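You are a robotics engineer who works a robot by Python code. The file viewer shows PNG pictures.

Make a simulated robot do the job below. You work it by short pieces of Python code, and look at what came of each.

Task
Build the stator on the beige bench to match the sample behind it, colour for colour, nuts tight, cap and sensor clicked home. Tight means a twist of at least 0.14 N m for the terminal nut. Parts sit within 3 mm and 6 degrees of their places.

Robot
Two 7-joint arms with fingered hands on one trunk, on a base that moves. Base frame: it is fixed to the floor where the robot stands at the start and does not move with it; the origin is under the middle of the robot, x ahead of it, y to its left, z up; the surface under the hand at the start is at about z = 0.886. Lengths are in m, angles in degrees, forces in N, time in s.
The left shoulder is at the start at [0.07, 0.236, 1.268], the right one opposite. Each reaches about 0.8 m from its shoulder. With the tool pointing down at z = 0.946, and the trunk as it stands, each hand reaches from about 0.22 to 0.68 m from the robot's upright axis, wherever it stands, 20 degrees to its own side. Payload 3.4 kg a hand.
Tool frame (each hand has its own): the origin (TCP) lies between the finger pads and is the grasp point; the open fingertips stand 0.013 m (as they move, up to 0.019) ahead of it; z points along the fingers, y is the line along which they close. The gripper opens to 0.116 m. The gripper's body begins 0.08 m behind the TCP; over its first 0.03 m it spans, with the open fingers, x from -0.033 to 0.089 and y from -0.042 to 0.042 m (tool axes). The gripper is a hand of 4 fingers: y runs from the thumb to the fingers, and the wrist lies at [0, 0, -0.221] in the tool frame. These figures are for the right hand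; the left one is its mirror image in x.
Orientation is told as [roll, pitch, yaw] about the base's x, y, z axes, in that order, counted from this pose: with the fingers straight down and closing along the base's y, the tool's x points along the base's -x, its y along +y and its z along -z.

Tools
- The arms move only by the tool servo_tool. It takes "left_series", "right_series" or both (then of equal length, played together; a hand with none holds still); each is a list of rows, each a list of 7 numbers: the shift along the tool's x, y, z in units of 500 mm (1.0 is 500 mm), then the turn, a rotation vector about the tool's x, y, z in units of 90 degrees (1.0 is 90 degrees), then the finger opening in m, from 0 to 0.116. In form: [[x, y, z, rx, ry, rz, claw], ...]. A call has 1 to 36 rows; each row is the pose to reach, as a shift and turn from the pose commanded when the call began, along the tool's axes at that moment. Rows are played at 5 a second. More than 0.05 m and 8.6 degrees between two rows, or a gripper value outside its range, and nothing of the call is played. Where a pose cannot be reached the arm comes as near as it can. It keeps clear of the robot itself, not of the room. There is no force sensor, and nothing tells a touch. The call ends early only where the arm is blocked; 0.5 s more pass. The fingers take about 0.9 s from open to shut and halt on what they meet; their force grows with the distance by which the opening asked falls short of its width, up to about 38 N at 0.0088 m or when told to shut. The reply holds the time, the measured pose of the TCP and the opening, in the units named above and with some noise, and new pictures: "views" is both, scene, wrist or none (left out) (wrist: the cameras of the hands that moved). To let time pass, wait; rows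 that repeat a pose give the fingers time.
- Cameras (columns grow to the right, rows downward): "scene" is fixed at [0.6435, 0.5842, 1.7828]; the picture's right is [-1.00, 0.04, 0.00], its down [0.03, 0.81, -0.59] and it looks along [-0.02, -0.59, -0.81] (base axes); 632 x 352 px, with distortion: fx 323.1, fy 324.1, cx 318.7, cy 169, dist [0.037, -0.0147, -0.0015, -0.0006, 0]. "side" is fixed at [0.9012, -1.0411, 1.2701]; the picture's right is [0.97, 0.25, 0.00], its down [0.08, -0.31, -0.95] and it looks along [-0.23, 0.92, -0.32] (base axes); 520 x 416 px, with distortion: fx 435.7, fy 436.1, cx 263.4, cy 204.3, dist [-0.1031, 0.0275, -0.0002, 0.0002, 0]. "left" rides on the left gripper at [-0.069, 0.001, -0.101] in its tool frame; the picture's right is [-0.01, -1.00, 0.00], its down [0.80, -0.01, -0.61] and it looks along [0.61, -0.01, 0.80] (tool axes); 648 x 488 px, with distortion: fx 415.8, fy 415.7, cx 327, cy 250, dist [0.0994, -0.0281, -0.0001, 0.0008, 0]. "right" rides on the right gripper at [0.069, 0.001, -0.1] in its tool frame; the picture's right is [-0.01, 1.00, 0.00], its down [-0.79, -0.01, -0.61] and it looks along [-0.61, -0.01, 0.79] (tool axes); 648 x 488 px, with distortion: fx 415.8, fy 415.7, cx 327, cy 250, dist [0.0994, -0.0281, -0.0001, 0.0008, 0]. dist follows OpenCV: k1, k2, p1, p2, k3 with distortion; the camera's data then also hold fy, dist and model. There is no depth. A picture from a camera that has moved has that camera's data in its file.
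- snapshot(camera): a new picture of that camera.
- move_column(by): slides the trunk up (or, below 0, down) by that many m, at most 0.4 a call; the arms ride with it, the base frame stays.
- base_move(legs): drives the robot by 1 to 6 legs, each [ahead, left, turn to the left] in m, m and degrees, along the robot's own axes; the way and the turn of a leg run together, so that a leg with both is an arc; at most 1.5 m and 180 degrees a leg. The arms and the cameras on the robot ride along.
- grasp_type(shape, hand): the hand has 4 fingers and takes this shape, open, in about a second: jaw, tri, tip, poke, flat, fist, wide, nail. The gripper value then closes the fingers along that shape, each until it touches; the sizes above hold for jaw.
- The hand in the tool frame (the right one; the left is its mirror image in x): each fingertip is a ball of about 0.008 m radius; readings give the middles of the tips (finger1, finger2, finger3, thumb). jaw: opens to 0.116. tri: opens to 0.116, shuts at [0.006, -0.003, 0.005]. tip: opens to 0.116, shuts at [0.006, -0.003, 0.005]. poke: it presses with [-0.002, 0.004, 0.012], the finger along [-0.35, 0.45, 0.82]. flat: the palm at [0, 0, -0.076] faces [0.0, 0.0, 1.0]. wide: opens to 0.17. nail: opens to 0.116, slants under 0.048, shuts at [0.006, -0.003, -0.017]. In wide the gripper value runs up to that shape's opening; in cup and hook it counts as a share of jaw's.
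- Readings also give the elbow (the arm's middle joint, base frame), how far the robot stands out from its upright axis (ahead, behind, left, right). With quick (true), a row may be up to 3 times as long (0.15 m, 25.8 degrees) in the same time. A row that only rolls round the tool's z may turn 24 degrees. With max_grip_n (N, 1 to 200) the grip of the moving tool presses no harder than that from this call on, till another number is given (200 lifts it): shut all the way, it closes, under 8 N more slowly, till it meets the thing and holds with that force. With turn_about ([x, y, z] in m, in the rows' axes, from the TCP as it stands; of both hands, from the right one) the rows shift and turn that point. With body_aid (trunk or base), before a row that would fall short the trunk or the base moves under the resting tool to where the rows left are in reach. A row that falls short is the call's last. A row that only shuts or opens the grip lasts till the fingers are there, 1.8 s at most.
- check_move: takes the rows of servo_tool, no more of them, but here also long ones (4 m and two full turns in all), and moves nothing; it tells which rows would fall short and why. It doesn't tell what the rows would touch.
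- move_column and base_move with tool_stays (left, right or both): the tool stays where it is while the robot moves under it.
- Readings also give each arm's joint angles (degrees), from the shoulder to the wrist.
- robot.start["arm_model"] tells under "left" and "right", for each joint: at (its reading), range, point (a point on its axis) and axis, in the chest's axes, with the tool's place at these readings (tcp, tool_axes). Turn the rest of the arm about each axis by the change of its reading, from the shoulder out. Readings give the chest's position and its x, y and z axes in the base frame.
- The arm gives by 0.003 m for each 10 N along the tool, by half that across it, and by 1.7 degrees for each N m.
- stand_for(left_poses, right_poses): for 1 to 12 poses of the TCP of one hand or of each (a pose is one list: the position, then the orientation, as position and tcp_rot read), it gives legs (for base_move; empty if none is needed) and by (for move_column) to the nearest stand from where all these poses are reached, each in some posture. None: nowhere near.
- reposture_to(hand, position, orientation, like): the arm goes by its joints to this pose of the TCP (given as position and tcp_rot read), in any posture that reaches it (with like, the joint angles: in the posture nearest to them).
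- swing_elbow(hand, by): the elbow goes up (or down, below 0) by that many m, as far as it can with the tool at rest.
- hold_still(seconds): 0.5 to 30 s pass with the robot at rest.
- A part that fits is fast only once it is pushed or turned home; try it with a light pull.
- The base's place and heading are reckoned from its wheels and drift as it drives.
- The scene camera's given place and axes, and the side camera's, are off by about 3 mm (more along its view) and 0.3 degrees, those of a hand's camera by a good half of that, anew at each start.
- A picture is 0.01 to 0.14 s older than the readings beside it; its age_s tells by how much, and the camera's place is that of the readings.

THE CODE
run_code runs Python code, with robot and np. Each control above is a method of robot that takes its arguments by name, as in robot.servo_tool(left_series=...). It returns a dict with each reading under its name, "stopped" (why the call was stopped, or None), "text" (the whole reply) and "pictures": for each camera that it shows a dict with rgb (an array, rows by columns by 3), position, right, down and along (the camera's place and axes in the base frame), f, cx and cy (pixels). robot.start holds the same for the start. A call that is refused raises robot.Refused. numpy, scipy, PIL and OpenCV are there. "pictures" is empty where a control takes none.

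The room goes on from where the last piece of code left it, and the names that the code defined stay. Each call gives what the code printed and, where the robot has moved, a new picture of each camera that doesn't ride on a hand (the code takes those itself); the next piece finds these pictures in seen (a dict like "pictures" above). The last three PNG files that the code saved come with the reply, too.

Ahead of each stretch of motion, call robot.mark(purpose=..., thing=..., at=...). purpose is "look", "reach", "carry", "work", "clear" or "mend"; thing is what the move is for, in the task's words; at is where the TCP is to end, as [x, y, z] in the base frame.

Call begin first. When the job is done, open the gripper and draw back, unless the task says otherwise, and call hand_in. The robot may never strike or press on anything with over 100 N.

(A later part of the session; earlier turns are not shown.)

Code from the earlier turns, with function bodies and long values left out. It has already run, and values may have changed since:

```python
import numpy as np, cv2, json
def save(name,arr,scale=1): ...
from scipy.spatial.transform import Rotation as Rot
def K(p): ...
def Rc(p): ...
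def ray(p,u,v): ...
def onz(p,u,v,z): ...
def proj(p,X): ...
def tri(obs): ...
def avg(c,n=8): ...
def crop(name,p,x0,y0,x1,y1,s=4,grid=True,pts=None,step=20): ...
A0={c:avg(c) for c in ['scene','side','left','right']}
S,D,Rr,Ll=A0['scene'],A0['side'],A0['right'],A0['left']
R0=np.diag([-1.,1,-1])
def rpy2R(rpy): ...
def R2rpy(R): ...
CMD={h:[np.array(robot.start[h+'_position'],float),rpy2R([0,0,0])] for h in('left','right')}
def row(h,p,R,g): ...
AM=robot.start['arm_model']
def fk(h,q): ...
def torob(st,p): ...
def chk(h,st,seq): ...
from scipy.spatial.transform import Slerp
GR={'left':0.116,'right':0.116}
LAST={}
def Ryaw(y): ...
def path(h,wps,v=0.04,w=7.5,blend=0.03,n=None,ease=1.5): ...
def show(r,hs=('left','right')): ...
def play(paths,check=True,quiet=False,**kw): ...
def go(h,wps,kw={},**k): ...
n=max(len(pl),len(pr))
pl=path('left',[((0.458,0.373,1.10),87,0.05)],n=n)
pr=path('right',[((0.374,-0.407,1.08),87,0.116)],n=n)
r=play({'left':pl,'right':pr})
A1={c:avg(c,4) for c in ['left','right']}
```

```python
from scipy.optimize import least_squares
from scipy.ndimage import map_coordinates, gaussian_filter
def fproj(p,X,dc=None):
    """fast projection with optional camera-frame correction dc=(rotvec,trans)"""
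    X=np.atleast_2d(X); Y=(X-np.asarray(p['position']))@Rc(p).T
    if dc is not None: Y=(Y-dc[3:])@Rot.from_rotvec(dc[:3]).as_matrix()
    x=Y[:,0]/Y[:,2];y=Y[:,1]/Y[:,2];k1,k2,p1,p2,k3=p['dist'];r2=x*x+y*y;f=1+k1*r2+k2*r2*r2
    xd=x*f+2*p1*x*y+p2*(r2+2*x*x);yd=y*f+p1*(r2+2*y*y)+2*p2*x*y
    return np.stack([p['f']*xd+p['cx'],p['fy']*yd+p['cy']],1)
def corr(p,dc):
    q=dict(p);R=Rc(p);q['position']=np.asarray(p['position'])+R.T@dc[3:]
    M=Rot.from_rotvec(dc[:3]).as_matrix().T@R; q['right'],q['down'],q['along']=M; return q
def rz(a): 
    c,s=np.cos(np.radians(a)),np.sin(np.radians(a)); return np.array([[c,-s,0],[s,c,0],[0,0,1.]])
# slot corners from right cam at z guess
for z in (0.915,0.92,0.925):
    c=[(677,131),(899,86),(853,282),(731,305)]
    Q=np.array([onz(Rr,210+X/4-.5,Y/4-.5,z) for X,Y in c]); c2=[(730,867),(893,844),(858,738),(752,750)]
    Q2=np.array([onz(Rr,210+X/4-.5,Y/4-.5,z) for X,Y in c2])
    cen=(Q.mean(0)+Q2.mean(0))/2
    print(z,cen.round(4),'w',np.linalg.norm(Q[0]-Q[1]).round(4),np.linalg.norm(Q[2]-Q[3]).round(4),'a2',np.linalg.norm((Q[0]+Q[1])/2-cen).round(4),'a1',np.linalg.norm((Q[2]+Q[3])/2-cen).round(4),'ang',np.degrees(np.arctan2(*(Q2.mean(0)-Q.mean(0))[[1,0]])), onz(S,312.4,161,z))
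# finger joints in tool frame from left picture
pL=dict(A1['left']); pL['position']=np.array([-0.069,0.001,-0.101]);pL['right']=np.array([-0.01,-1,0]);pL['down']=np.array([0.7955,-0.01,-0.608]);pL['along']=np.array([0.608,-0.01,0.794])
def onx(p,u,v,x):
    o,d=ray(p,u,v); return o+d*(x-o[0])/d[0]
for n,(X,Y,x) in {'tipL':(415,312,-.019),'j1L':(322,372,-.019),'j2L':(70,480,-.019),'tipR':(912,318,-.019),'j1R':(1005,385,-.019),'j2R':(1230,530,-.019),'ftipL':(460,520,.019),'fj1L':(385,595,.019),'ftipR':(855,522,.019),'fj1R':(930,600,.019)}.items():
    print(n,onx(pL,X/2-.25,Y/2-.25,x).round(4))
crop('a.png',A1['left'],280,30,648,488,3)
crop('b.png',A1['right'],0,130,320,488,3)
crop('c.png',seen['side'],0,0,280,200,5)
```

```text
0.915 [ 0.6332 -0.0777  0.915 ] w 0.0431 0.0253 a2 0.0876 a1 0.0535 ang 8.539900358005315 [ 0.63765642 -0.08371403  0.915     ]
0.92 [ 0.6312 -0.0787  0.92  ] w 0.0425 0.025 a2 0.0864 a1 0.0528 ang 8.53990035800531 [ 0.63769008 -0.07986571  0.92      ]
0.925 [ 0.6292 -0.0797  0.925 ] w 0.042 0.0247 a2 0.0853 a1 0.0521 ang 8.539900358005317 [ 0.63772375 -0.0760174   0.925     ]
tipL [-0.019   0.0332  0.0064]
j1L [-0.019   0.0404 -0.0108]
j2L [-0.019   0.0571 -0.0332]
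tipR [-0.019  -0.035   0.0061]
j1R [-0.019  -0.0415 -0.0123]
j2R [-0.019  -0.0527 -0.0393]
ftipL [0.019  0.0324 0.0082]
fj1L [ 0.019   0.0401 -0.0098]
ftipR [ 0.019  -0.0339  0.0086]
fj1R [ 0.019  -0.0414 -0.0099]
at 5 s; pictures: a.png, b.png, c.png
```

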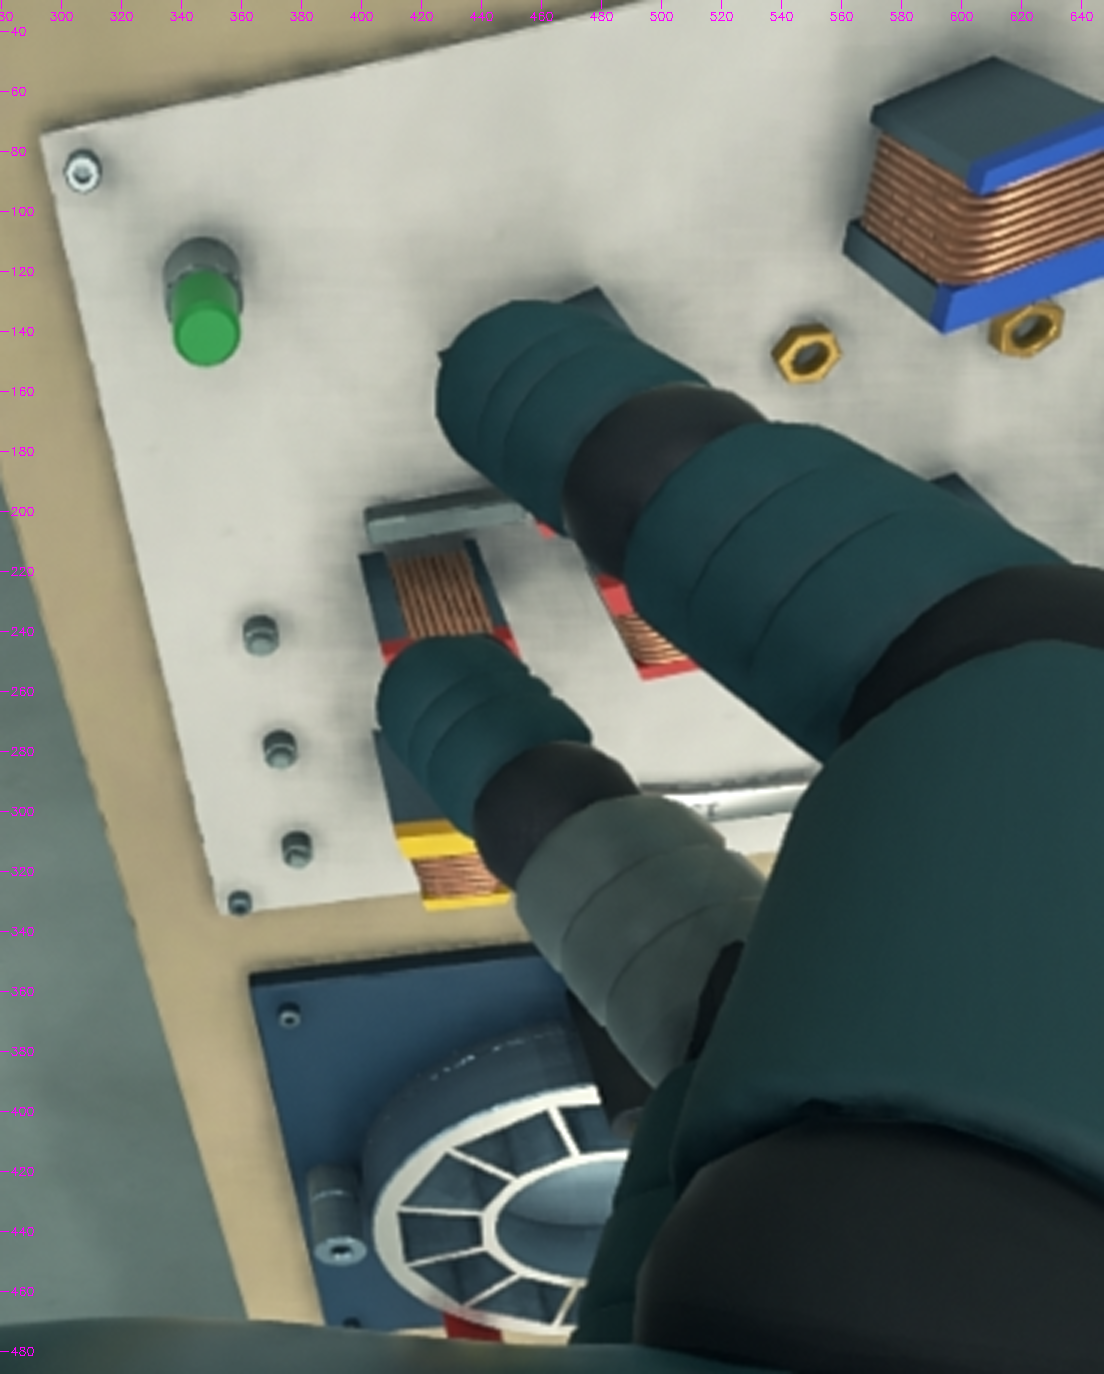

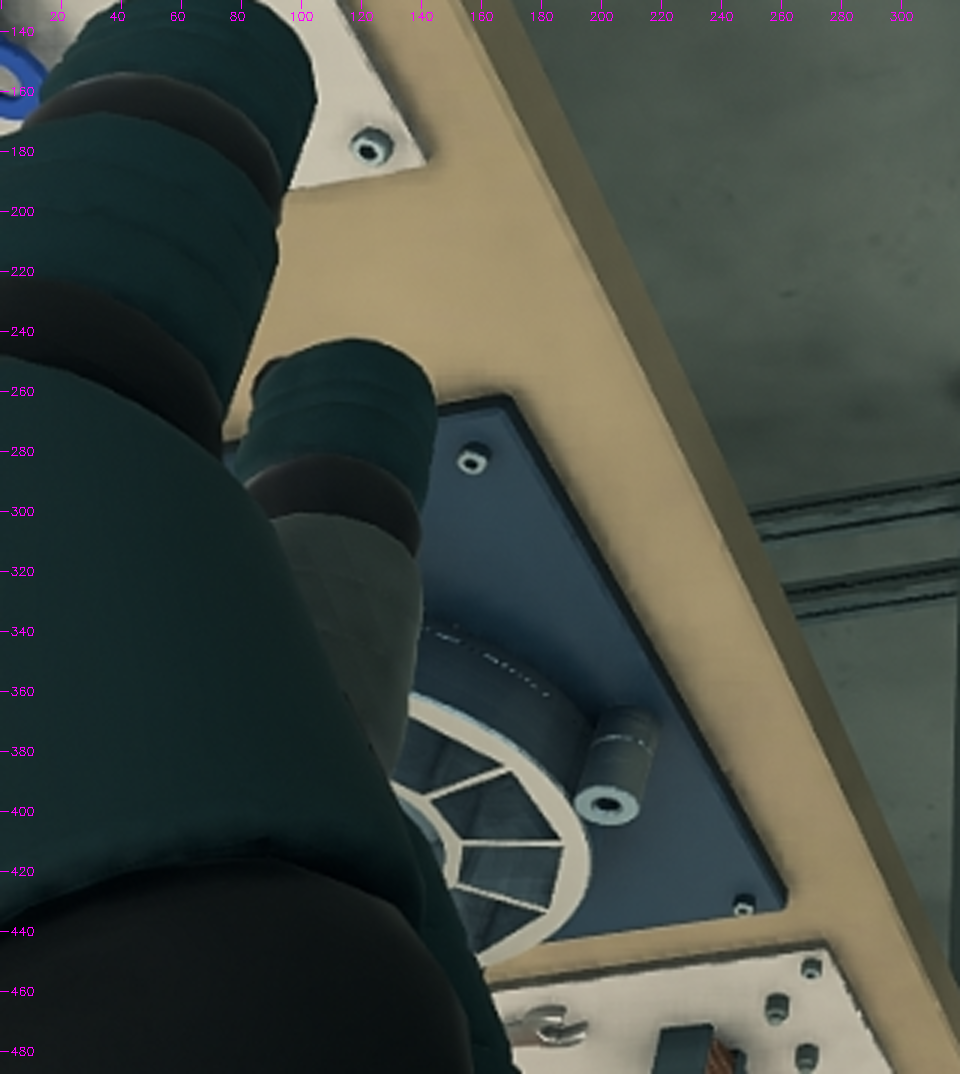

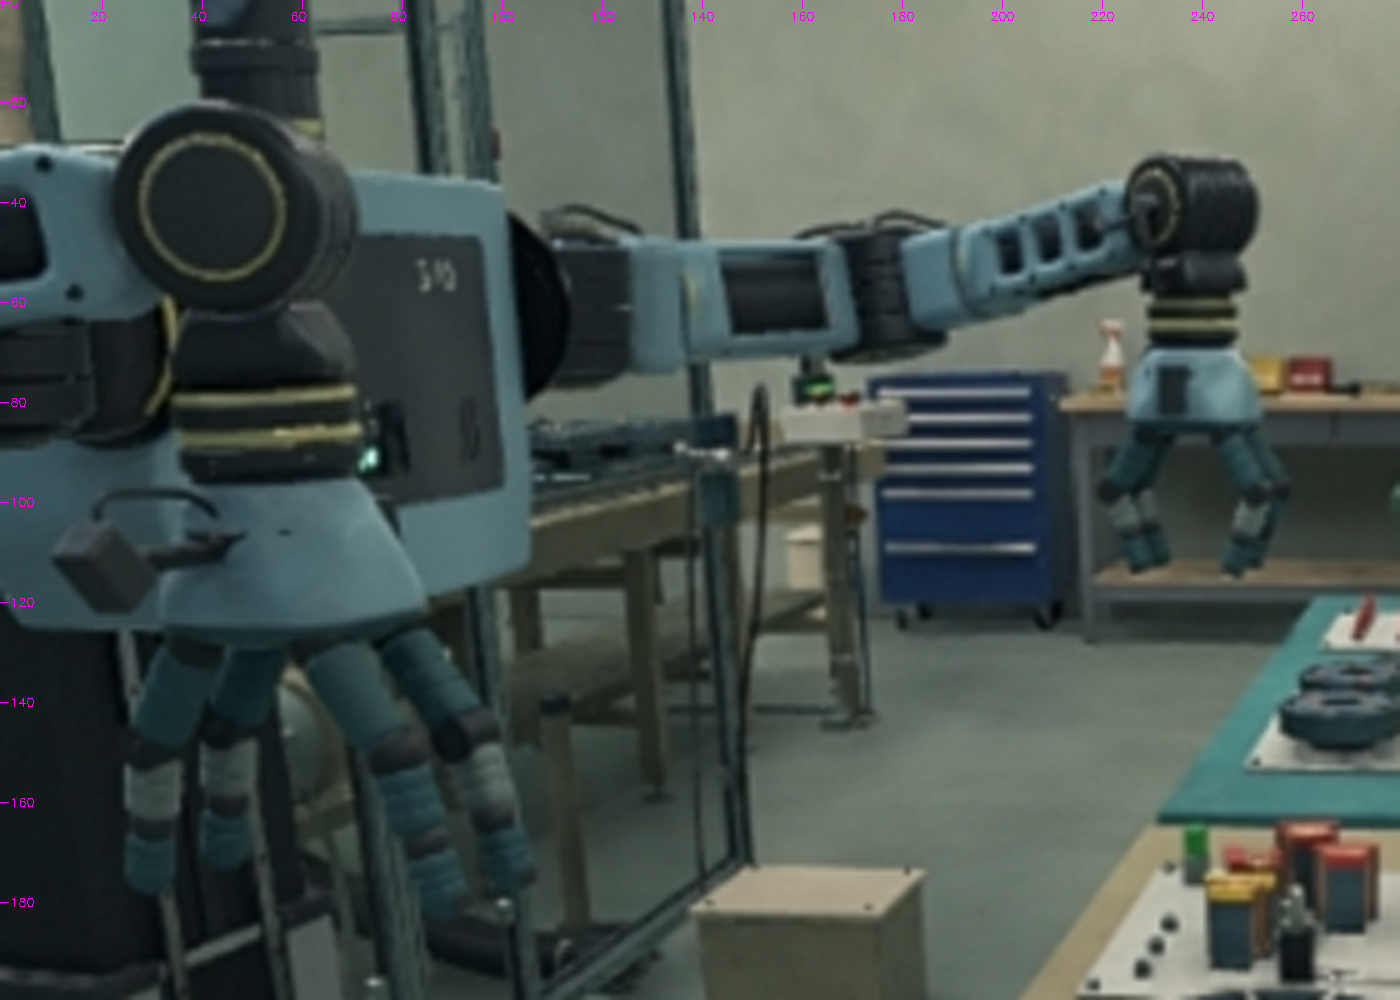

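```python
IM={'S':('scene',A0['scene']),'D':('side',A0['side']),'L0':('left',A0['left']),'R0':('right',A0['right']),'L1':('left',A1['left']),'R1':('right',A1['right'])}
OB={'redstud':[('R0',271,103.75),('S',322.8,127),('D',221.1,206.9)],
'yelstud':[('R0',270.5,176.5),('S',305.5,125.3),('D',246.5,207.7)],
'blustud':[('R0',300.75,232),('S',290.1,131),('D',274.5,204.3)],
'p_nr':[('R0',232,7.75),('S',336.3,132),('D',193.9,238.2),('R1',156.5,283.8)],
'p_fk':[('R0',526,192.5),('S',290,199.8),('D',295.1,204.3)],
'p_fb':[('S',279.8,140),('D',291.3,241.8)],
'p_nk':[('S',354.3,188.6),('L1',375.8,368.8),('R1',247.2,432.2)],
'socket':[('S',344.7,154.8),('D',208.5,205.8),('L1',392.8,445.8),('R1',201.5,397.5)],
'blackpin':[('S',319.3,180.3),('D',258.5,176.5)],
'sensor':[('S',379.1,278.3),('D',238.3,164.6),('L0',337.8,58.3),('L1',348.5,141.5)],
't_nl':[('S',389.6,292.3),('D',233.3,172.5),('L0',307.3,80.3),('L1',306.8,86.8)],
't_nr':[('D',218.1,196),('L0',613.8,31.3),('L1',359.2,330.5),('R1',269.8,452.5)],
'r_nl':[('S',335.6,113.3),('D',172.3,260),('R1',122.2,179.8)],
'r_fl':[('D',412.3,268.8),('R0',256.8,360.3)],
'r_nr':[('S',321.3,68.5),('D',113.8,347.5)],
'r_fr':[('S',213.2,81.6),('D',458.8,367.3)],
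'n3':[('S',320.5,274),('L1',548.8,148.2),('D',281.5,179.5)],
'n2':[('S',301.9,276.2),('L1',622.2,139.5),('D',297.7,180)],
'eyeY':[('S',231.1,121),('D',378.3,268.2),('R0',228.3,337.5)],
'eyeR':[('S',273.9,116.2),('D',291.3,264.7),('R0',188,244.5)],
'eyeB':[('S',316.8,107.6),('D',200.2,264.8),('R0',98.5,94)],
'lugY':[('S',229,82),('D',404,348.5)],'lugR':[('S',281.5,78),('D',244.5,333)],'lugB':[('S',293.5,74),('D',204.3,337.5)],
'estop':[('L0',406,131.5),('S',421.3,277.8),('L1',191.5,109.5),('R1',430.8,211.5)],
's_nr':[('R0',305.9,325.7),('D',346.2,221.8),('S',245.7,135.3)],
's_sens':[('R0',426.7,334.2),('S',251.4,156.8),('D',335.3,182.7)],
}
CAMS=['scene','side','left','right']
def BA(IM,OB,verbose=True):
    names=list(OB); X0=np.array([tri([(IM[i][1],u,v) for i,u,v in OB[n]])[0] for n in names])
    sig={'scene':(0.3,0.003),'side':(0.3,0.003),'left':(0.17,0.0017),'right':(0.17,0.0017)}
    def res(x):
        dc={c:x[6*i:6*i+6] for i,c in enumerate(CAMS)};X=x[24:].reshape(-1,3);r=[]
        for c in CAMS: r+=list(dc[c][:3]/np.radians(sig[c][0]))+list(dc[c][3:]/sig[c][1])
        for j,n in enumerate(names):
            for i,u,v in OB[n]: r+=list((fproj(IM[i][1],X[j],dc[IM[i][0]])[0]-(u,v))/0.4)
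        return np.array(r)
    s=least_squares(res,np.concatenate([np.zeros(24),X0.ravel()]),loss='soft_l1',x_scale=0.003)
    dc={c:s.x[6*i:6*i+6] for i,c in enumerate(CAMS)};X=dict(zip(names,s.x[24:].reshape(-1,3)))
    if verbose:
        for c in CAMS: print(c,np.degrees(dc[c][:3]).round(2),(dc[c][3:]*1000).round(1))
        for n in names: print(n,X[n].round(4),[(i,(fproj(IM[i][1],X[n],dc[IM[i][0]])[0]-(u,v)).round(1).tolist()) for i,u,v in OB[n]])
    return dc,X
DC,PT=BA(IM,OB)
```

```text
scene [-0.07  0.23  0.16] [ 2.2  0.5 -1.8]
side [ 0.03 -0.05 -0.01] [-0.8  0.4  2.4]
left [-0.16  0.06 -0.23] [-1.1  1.2 -1.1]
right [-0.07 -0.07 -0.12] [ 2.6 -0.5  2. ]
redstud [ 0.5902 -0.1948  0.9602] [('R0', [0.0, 0.0]), ('S', [0.0, -0.3]), ('D', [0.0, 0.1])]
yelstud [ 0.6495 -0.2003  0.9653] [('R0', [0.0, 0.0]), ('S', [0.2, -0.2]), ('D', [0.1, 0.1])]
blustud [ 0.7046 -0.1767  0.9696] [('R0', [0.1, -0.0]), ('S', [-0.4, -1.2]), ('D', [-0.2, 0.2])]
p_nr [ 0.537  -0.2278  0.8948] [('R0', [-0.0, 0.0]), ('S', [0.2, 0.0]), ('D', [0.1, -0.1]), ('R1', [0.0, -0.1])]
p_fk [0.7082 0.057  0.8946] [('R0', [-0.1, -0.0]), ('S', [-0.3, 0.5]), ('D', [-0.3, -0.3])]
p_fb [ 0.7468 -0.1969  0.8957] [('S', [-0.2, 0.0]), ('D', [-0.1, -0.0])]
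p_nk [0.4983 0.0235 0.8955] [('S', [0.0, 0.2]), ('L1', [-0.0, 0.1]), ('R1', [-0.0, -0.0])]
socket [ 0.5204 -0.0954  0.9243] [('S', [0.1, 0.1]), ('D', [-0.2, -0.1]), ('L1', [0.2, 0.0]), ('R1', [0.1, -0.0])]
blackpin [0.6132 0.0356 0.9702] [('S', [0.0, -0.0]), ('D', [0.0, 0.0])]
sensor [0.468  0.3222 0.9268] [('S', [0.4, -0.2]), ('D', [0.4, 0.1]), ('L0', [-0.2, -0.2]), ('L1', [-0.1, 0.1])]
t_nl [0.4398 0.3492 0.8911] [('S', [0.0, -0.2]), ('D', [0.1, 0.1]), ('L0', [0.2, 0.5]), ('L1', [0.3, -0.2])]
t_nr [0.4788 0.0844 0.8901] [('D', [-0.3, 0.2]), ('L0', [-0.2, -0.3]), ('L1', [-0.1, 0.3]), ('R1', [0.1, 0.1])]
r_nl [ 0.5327 -0.3297  0.8894] [('S', [-0.1, 0.2]), ('D', [-0.1, -0.1]), ('R1', [-0.0, -0.0])]
r_fl [ 0.9927 -0.2593  0.8915] [('D', [-0.2, 0.2]), ('R0', [0.1, 0.2])]
r_nr [ 0.5751 -0.6082  0.8902] [('S', [-0.2, 0.1]), ('D', [-0.1, -0.0])]
r_fr [ 1.0355 -0.5377  0.8912] [('S', [-0.4, -0.0]), ('D', [-0.1, 0.0])]
n3 [0.6224 0.2945 0.8941] [('S', [-0.2, 0.1]), ('L1', [-0.1, 0.0]), ('D', [0.4, -0.2])]
n2 [0.6732 0.2982 0.8942] [('S', [-0.1, 0.1]), ('L1', [-0.0, 0.0]), ('D', [-0.1, -0.0])]
eyeY [ 0.9291 -0.2906  0.9017] [('S', [0.3, 0.6]), ('D', [0.2, -0.2]), ('R0', [-0.1, -0.1])]
eyeR [ 0.7696 -0.313   0.9007] [('S', [0.3, 0.2]), ('D', [0.3, -0.1]), ('R0', [-0.1, -0.0])]
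eyeB [ 0.6033 -0.355   0.8999] [('S', [0.4, -0.1]), ('D', [0.1, 0.0]), ('R0', [0.0, 0.0])]
lugY [ 0.965  -0.5227  0.899 ] [('S', [-0.1, -0.0]), ('D', [-0.0, 0.0])]
lugR [ 0.7453 -0.54    0.8997] [('S', [0.3, -0.1]), ('D', [0.1, 0.0])]
lugB [ 0.694  -0.5646  0.8998] [('S', [0.4, -0.1]), ('D', [0.1, 0.0])]
estop [0.1368 0.1209 0.2521] [('L0', [0.3, 0.1]), ('S', [-0.2, -0.1]), ('L1', [-0.1, -0.3]), ('R1', [-0.1, 0.0])]
s_nr [ 0.8588 -0.179   0.9454] [('R0', [-0.1, -0.0]), ('D', [-0.0, -0.1]), ('S', [-0.1, 0.2])]
s_sens [ 0.8216 -0.0484  0.9909] [('R0', [0.0, -0.1]), ('S', [-0.1, -0.2]), ('D', [0.0, 0.0])]
at 5 s; pictures: none, as the robot has not moved
```

```python
def C(i): return corr(IM[i][1],DC[IM[i][0]])
def seg(a,b,n,m=0.12):
    a=np.array(a,float);b=np.array(b,float);t=np.linspace(m,1-m,n)[:,None]; return a+(b-a)*t,np.tile((b-a)/np.linalg.norm(b-a),(n,1))
def circ(c,r,n,a0=0,a1=360):
    a=np.radians(np.linspace(a0,a1,n,endpoint=False)); 
    return np.array(c)+r*np.stack([np.cos(a),np.sin(a),0*a],1),np.stack([-np.sin(a),np.cos(a),0*a],1)
def cat(L): return np.concatenate([l[0] for l in L]),np.concatenate([l[1] for l in L])
def findedges(p,feat,X,T,k,pol=1,thr=4,mask=None):
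    """pol=1: feature is higher on the left of T seen from above. returns idx, pts, normals"""
    uv=fproj(p,X);t=fproj(p,X+T*1e-4)-uv;t/=np.linalg.norm(t,axis=1)[:,None]
    nn=np.stack([t[:,1],-t[:,0]],1)  # left of travel in picture
    s=np.arange(-k-1,k+1.01,0.25);H,W=feat.shape[:2]
    Q=uv[:,None,:]+s[None,:,None]*nn[:,None,:]
    def samp(f): return sum(map_coordinates(f,[Q[...,1]+d*t[:,1:2],Q[...,0]+d*t[:,0:1]],order=1,mode='nearest') for d in(-1,0,1))/3
    if feat.ndim==2:
        V=samp(feat);g=(V[:,4:]-V[:,:-4]); g=g*np.reshape(pol,(-1,1)) if np.any(pol) else np.abs(g)
    else:
        V=np.stack([samp(feat[...,c]) for c in range(feat.shape[2])],-1);g=np.linalg.norm(V[:,4:]-V[:,:-4],axis=-1)
    sc=s[2:-2];j=g.argmax(1);ar=np.arange(len(j));gm=g[ar,j]
    ok=(gm>thr)&(j>0)&(j<len(sc)-1)&(uv[:,0]>2)&(uv[:,0]<W-3)&(uv[:,1]>2)&(uv[:,1]<H-3)
    if mask is not None: ok&=~mask[np.clip(uv[:,1],0,H-1).astype(int),np.clip(uv[:,0],0,W-1).astype(int)]
    w=np.clip(g-0.6*gm[:,None],0,None)*(np.abs(sc[None,:]-sc[j][:,None])<1.6)
    off=(w*sc).sum(1)/np.maximum(w.sum(1),1e-9)
    return np.where(ok)[0],uv+off[:,None]*nn,nn
def efit(model,x0,views,ks=(4,2.5,1.5),pol=1,thr=4,prior=None,xs=None):
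    """views: list of (p,feat,mask); model(x,p)->(X,T)"""
    x=np.array(x0,float)
    for k in ks:
        E=[]
        for p,f,m in views:
            X,T=model(x,p);E.append(findedges(p,f,X,T,k,pol,thr,m))
        def res(y):
            r=[((fproj(p,model(y,p)[0][i])-q[i])*nn[i]).sum(1) for (p,f,m),(i,q,nn) in zip(views,E) if len(i)]
            if prior is not None: r.append((y-np.array(x0))/np.array(prior))
            return np.concatenate(r)
        s=least_squares(res,x,loss='cauchy',f_scale=0.5,x_scale='jac' if xs is None else xs);x=s.x
    return x,(len(s.fun),float(np.median(np.abs(s.fun))))
def lum(p): return gaussian_filter(p['rgb'].astype(float).mean(2),0.5)
def col(p): return gaussian_filter(p['rgb'].astype(float),(0.5,0.5,0))
T15=np.tan(np.radians(15))
def slotpoly(a1,a2,t): return np.array([[a1,-(a1*T15-t),0],[a2,-(a2*T15-t),0],[a2,a2*T15-t,0],[a1,a1*T15-t,0]])
def hmodel(x,p=None,n=4):
    cx,cy,z,ph,a1,a2,t,R1,R2=x;L=[];c=np.array([cx,cy,z])
    for k in range(12):
        Q=slotpoly(a1,a2,t)@rz(ph+30*k).T+c
        for i in range(4): L.append(seg(Q[(i+1)%4],Q[i],n,0.2))
    L.append(circ(c,R2,48));a,b=circ(c,R1,36);L.append((a,-b))
    return cat(L)
def fingers(h,gap):
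    yt=gap/2+0.008;L=[]
    for x in(-0.019,0.019):
        for s in(-1,1):
            j2=0.046+ (yt-0.02)*0.45
            L.append([(np.array([x,s*yt,0.005]),0.008),(np.array([x,s*(yt+0.3*(j2-yt)),-0.012]),0.0085),(np.array([x,s*j2,-0.038]),0.011),(np.array([x,s*0.028,-0.08]),0.012)])
    return L
def hmask(p):
    im=p['rgb'].astype(float);return None
x0=[0.634,-0.081,0.92,8.7,0.053,0.0865,0.0015,0.049,0.097]
V=[(C(i),lum(IM[i][1]),None) for i in('R0','S','L1','R1','D')]
xh,q=efit(hmodel,x0,V[:2],ks=(5,3,2));print(xh.round(4),q)
xh,q=efit(hmodel,xh,V,ks=(2,1.5,1.5),thr=8);print(xh.round(4),q)
for n in('redstud','yelstud','blustud','blackpin','socket'):
    d=PT[n]-xh[:3]; print(n,np.hypot(*d[:2]).round(4),(np.degrees(np.arctan2(d[1],d[0]))-xh[3]).round(1),PT[n][2].round(4))
crop('a.png',C('R0'),210,0,600,250,4,pts=fproj(C('R0'),hmodel(xh)[0]))
pp=[]
for n,zt in(('redstud',0.9465),('yelstud',0.951),('blustud',0.9555)):
    f=lambda x,p:circ([PT[n][0],PT[n][1],x[0]],x[1],30)
    x,q=efit(f,[zt,0.012],[(C('R0'),col(C('R0')),None)],ks=(4,2,1.5));print(n,x,q);pp+=list(fproj(C('D'),f(x,0)[0]))
for n,z,r in(('blackpin',0.945,0.009),('socket',0.9243,0.009)): pp+=list(fproj(C('D'),circ([PT[n][0],PT[n][1],z],r,20)[0]))
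crop('b.png',C('D'),185,165,305,255,10,pts=pp,step=10)
```

```text
[ 6.3150e-01 -7.7300e-02  9.2080e-01  8.6541e+00  5.2300e-02  8.6100e-02
  1.6000e-03  4.6900e-02  9.7300e-02] (552, 0.11455876363073261)
[ 6.3120e-01 -7.7500e-02  9.2150e-01  8.7194e+00  5.2200e-02  8.5900e-02
  1.7000e-03  4.6800e-02  9.7200e-02] (989, 0.23961107110456134)
redstud 0.1243 -118.0 0.9602
yelstud 0.1242 -90.2 0.9653
blustud 0.1233 -62.2 0.9696
blackpin 0.1145 90.3 0.9702
socket 0.1123 -179.6 0.9243
redstud [0.9469137  0.01281311] (30, 0.2479477203560655)
yelstud [0.95200734 0.01288157] (30, 0.3072117714224887)
blustud [0.95679812 0.0128995 ] (29, 0.1904926080982412)
at 5 s; pictures: a.png, b.png
```

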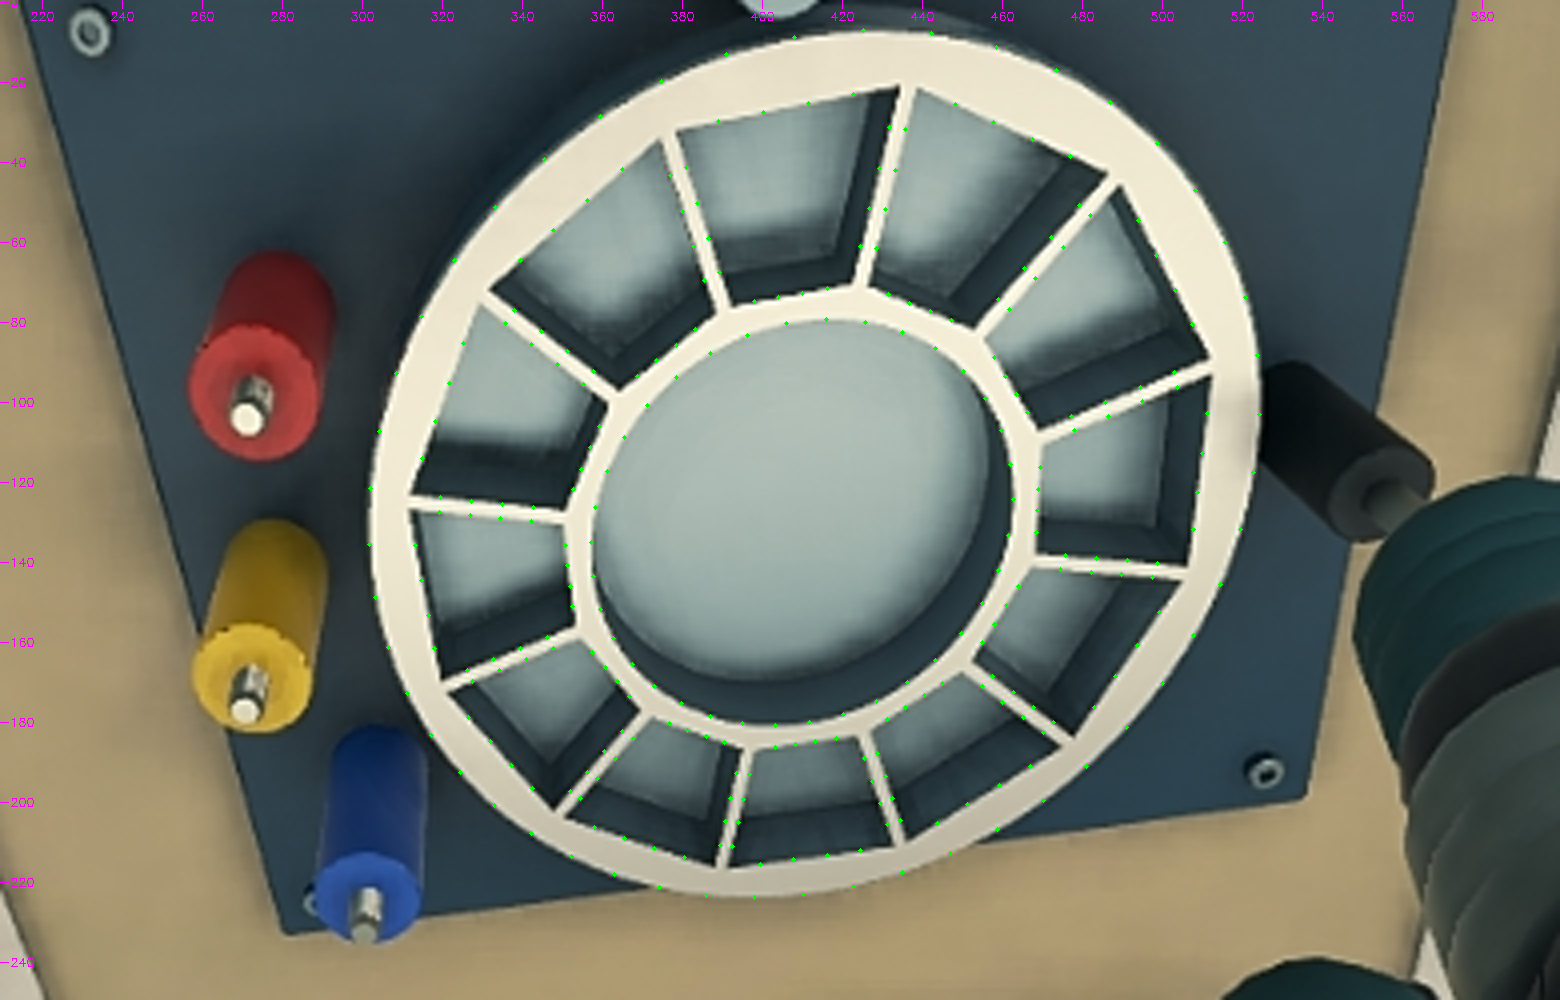

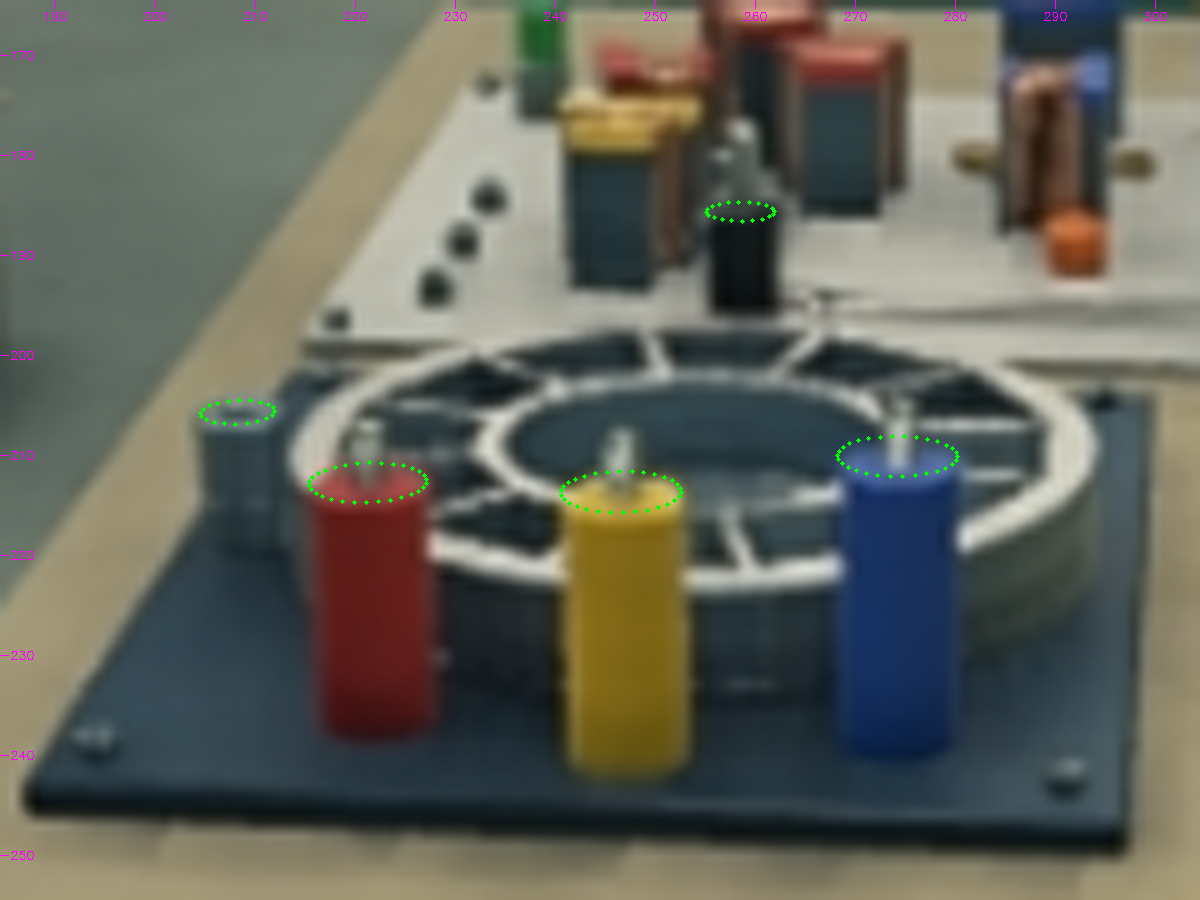

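```python
robot.mark(purpose='reach',thing='coils on the tray',at=[0.670,0.355,1.10])
r=robot.base_move(legs=[[0.288,-0.136,12]]); print(r['text']); LAST.update(r)
A2={c:avg(c,6) for c in ['left','right','scene','side']}
save('l.png',A2['left']['rgb'],2);save('r.png',A2['right']['rgb'],2)
for h in A2: print({k:v for k,v in A2[h].items() if k in('position','right','down','along')})
```

```text
clock: 8.0
left_position: [0.6716, 0.3539, 1.1022]
left_tcp_rot: [-0.1, 0.2, 99.3]
left_finger_gap: 0.0505
left_shape: tip
left_fingertips: [[-0.019, 0.0336, 0.005], [0.019, 0.0335, 0.0049], [0.0192, -0.0331, 0.0047], [-0.0189, -0.0334, 0.0045]]
left_joint angles: [87.6, 72.8, -77.5, 101.0, -88.6, 100.0, 25.1]
left_elbow: [0.3766, 0.407, 1.2711]
right_position: [0.7536, -0.4253, 1.0827]
right_tcp_rot: [-0.3, 0.2, 99.1]
right_finger_gap: 0.1159
right_shape: jaw
right_fingertips: [[0.0192, 0.0665, 0.0058], [-0.0194, 0.0662, 0.0048], [-0.0189, -0.0659, 0.005], [0.0189, -0.0662, 0.0046]]
right_joint angles: [85.4, 93.2, -78.8, 118.8, -86.9, 95.5, 28.9]
right_elbow: [0.4967, -0.5878, 1.2729]
trunk travel left (down, up): [-0.775, 0.165]
robot x, y, heading: [0.3044, -0.1067, 12.3]
stands out: [0.523, 0.263, 0.554, 0.572]
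chest position: [0.3077, -0.1068, 1.2688]
chest axes: [[0.977, 0.213, -0.0012], [-0.213, 0.977, 0.0], [0.0012, 0.0002, 1.0]]
{'position': array([0.6606, 0.4221, 1.2018]), 'right': array([ 9.857e-01,  1.686e-01, -8.000e-04]), 'down': array([ 0.1342, -0.782 ,  0.6086]), 'along': array([ 0.102 , -0.6001, -0.7935])}
{'position': array([ 0.7655, -0.4924,  1.1843]), 'right': array([-0.9886, -0.1506, -0.0039]), 'down': array([-0.1225,  0.7882,  0.6032]), 'along': array([-0.0878,  0.5967, -0.7976])}
{'position': array([0.6435, 0.5842, 1.7828]), 'right': array([-0.9992,  0.0407,  0.    ]), 'down': array([ 0.0329,  0.8067, -0.59  ]), 'along': array([-0.024 , -0.5895, -0.8074])}
{'position': array([ 0.9012, -1.0411,  1.2701]), 'right': array([0.9694, 0.2456, 0.    ]), 'down': array([ 0.0788, -0.311 , -0.9471]), 'along': array([-0.2326,  0.9181, -0.3208])}
at 8 s; pictures: scene, side, l.png, r.png
```

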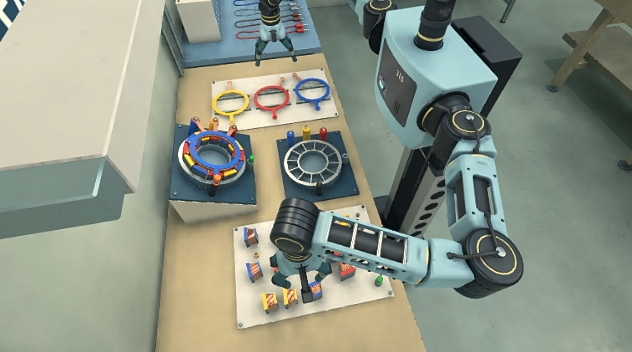

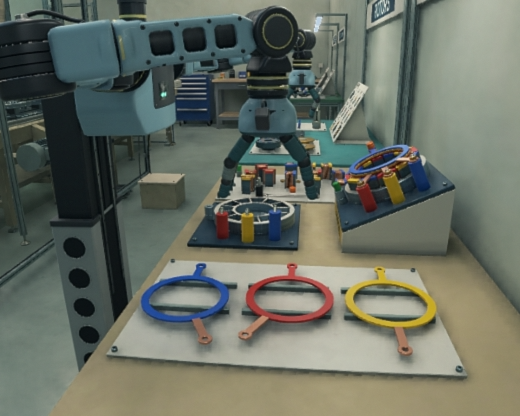

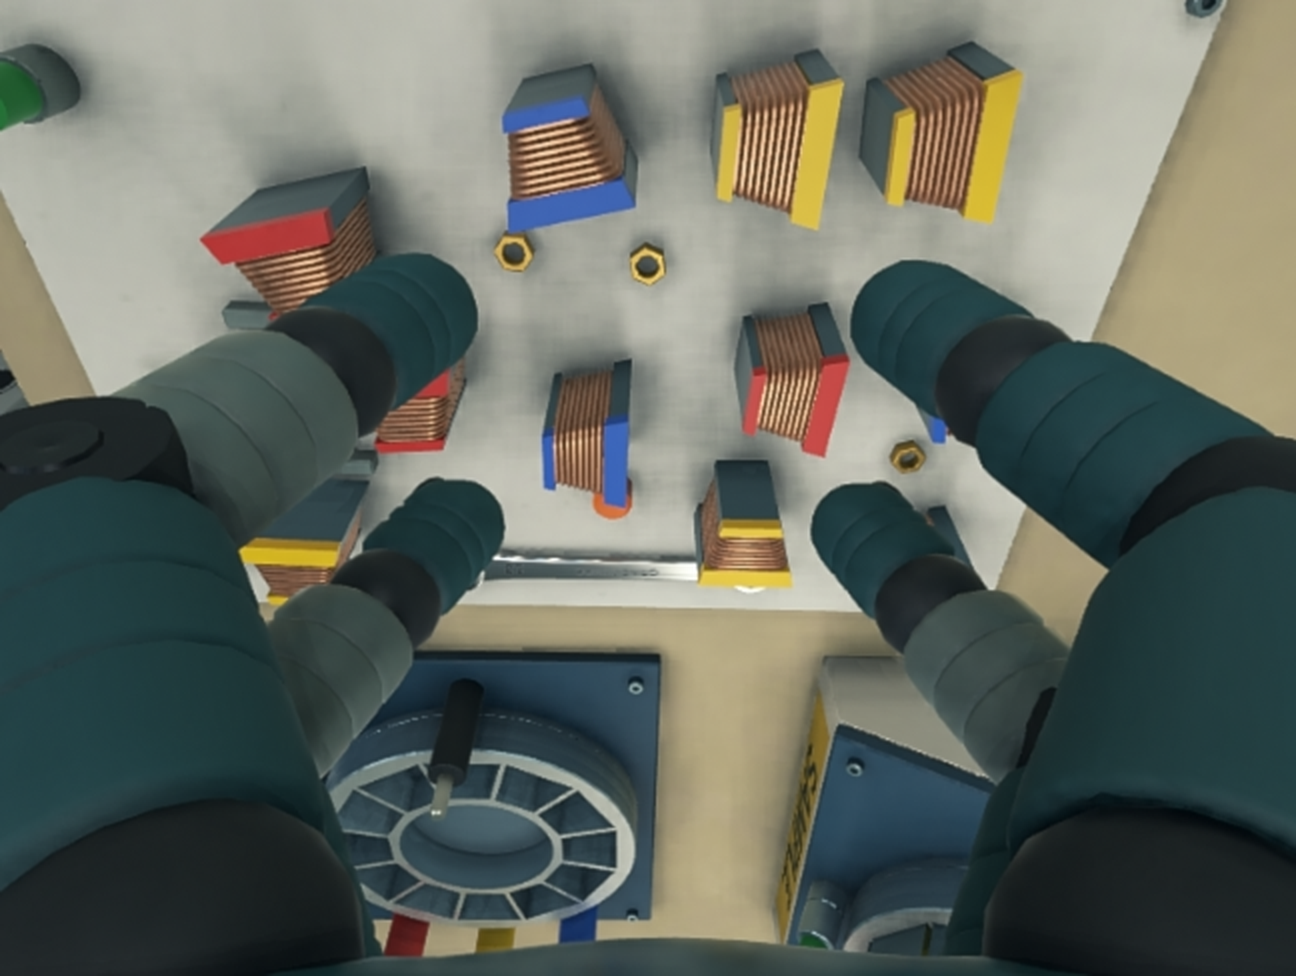

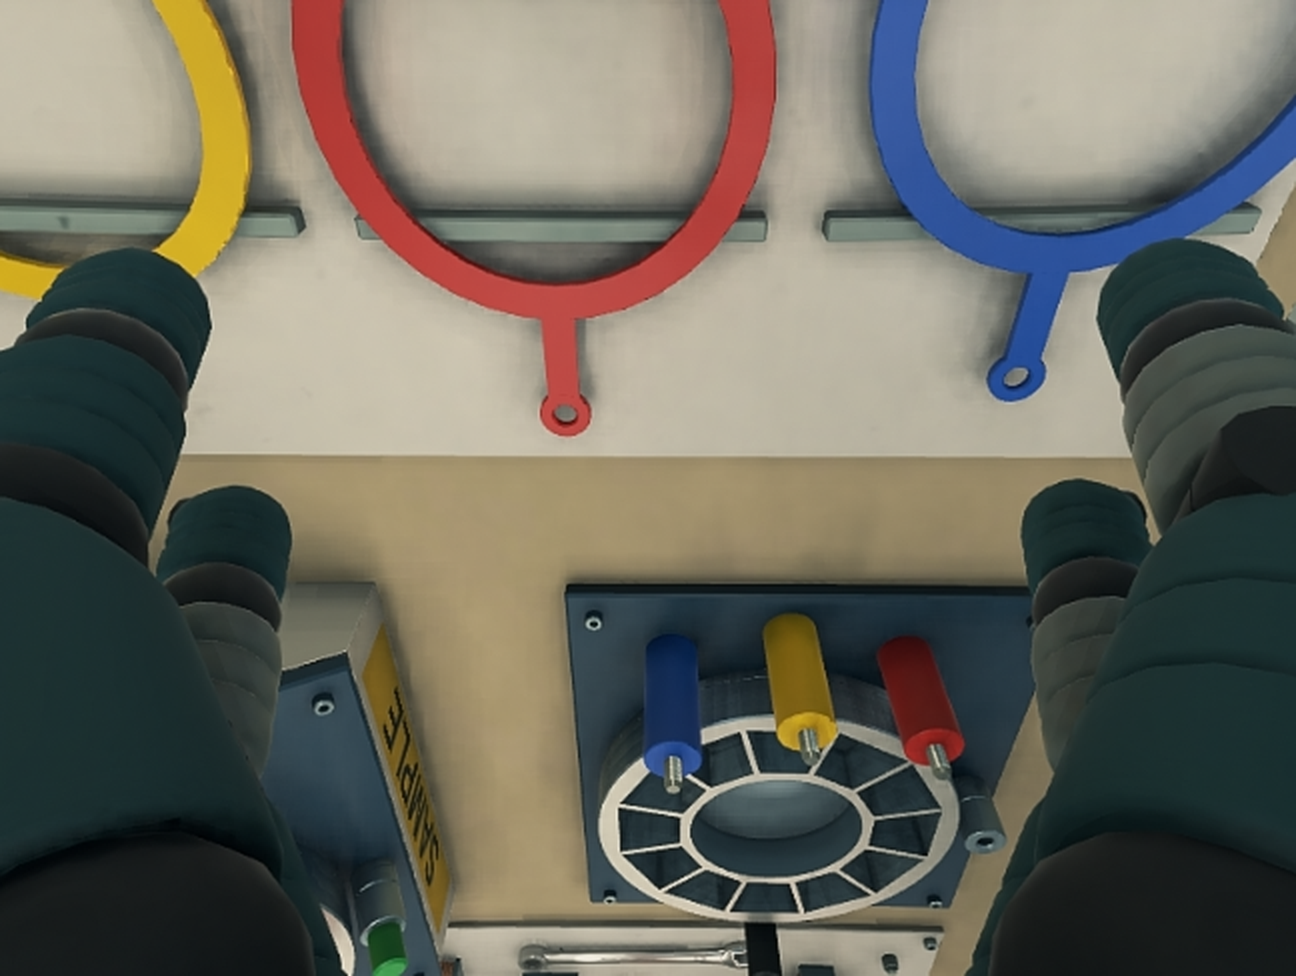

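```python
IM['L2']=('left',A2['left']);IM['R2']=('right',A2['right'])
crop('a.png',C('L2'),230,0,530,310,4,pts=fproj(C('L2'),[PT[n] for n in PT]))
crop('b.png',C('L2'),150,310,470,488,5,pts=fproj(C('L2'),[PT[n] for n in PT]))
crop('c.png',C('R2'),130,170,540,488,4,pts=fproj(C('R2'),[PT[n] for n in PT]))
```

```text
at 8 s; pictures: a.png, b.png, c.png
```

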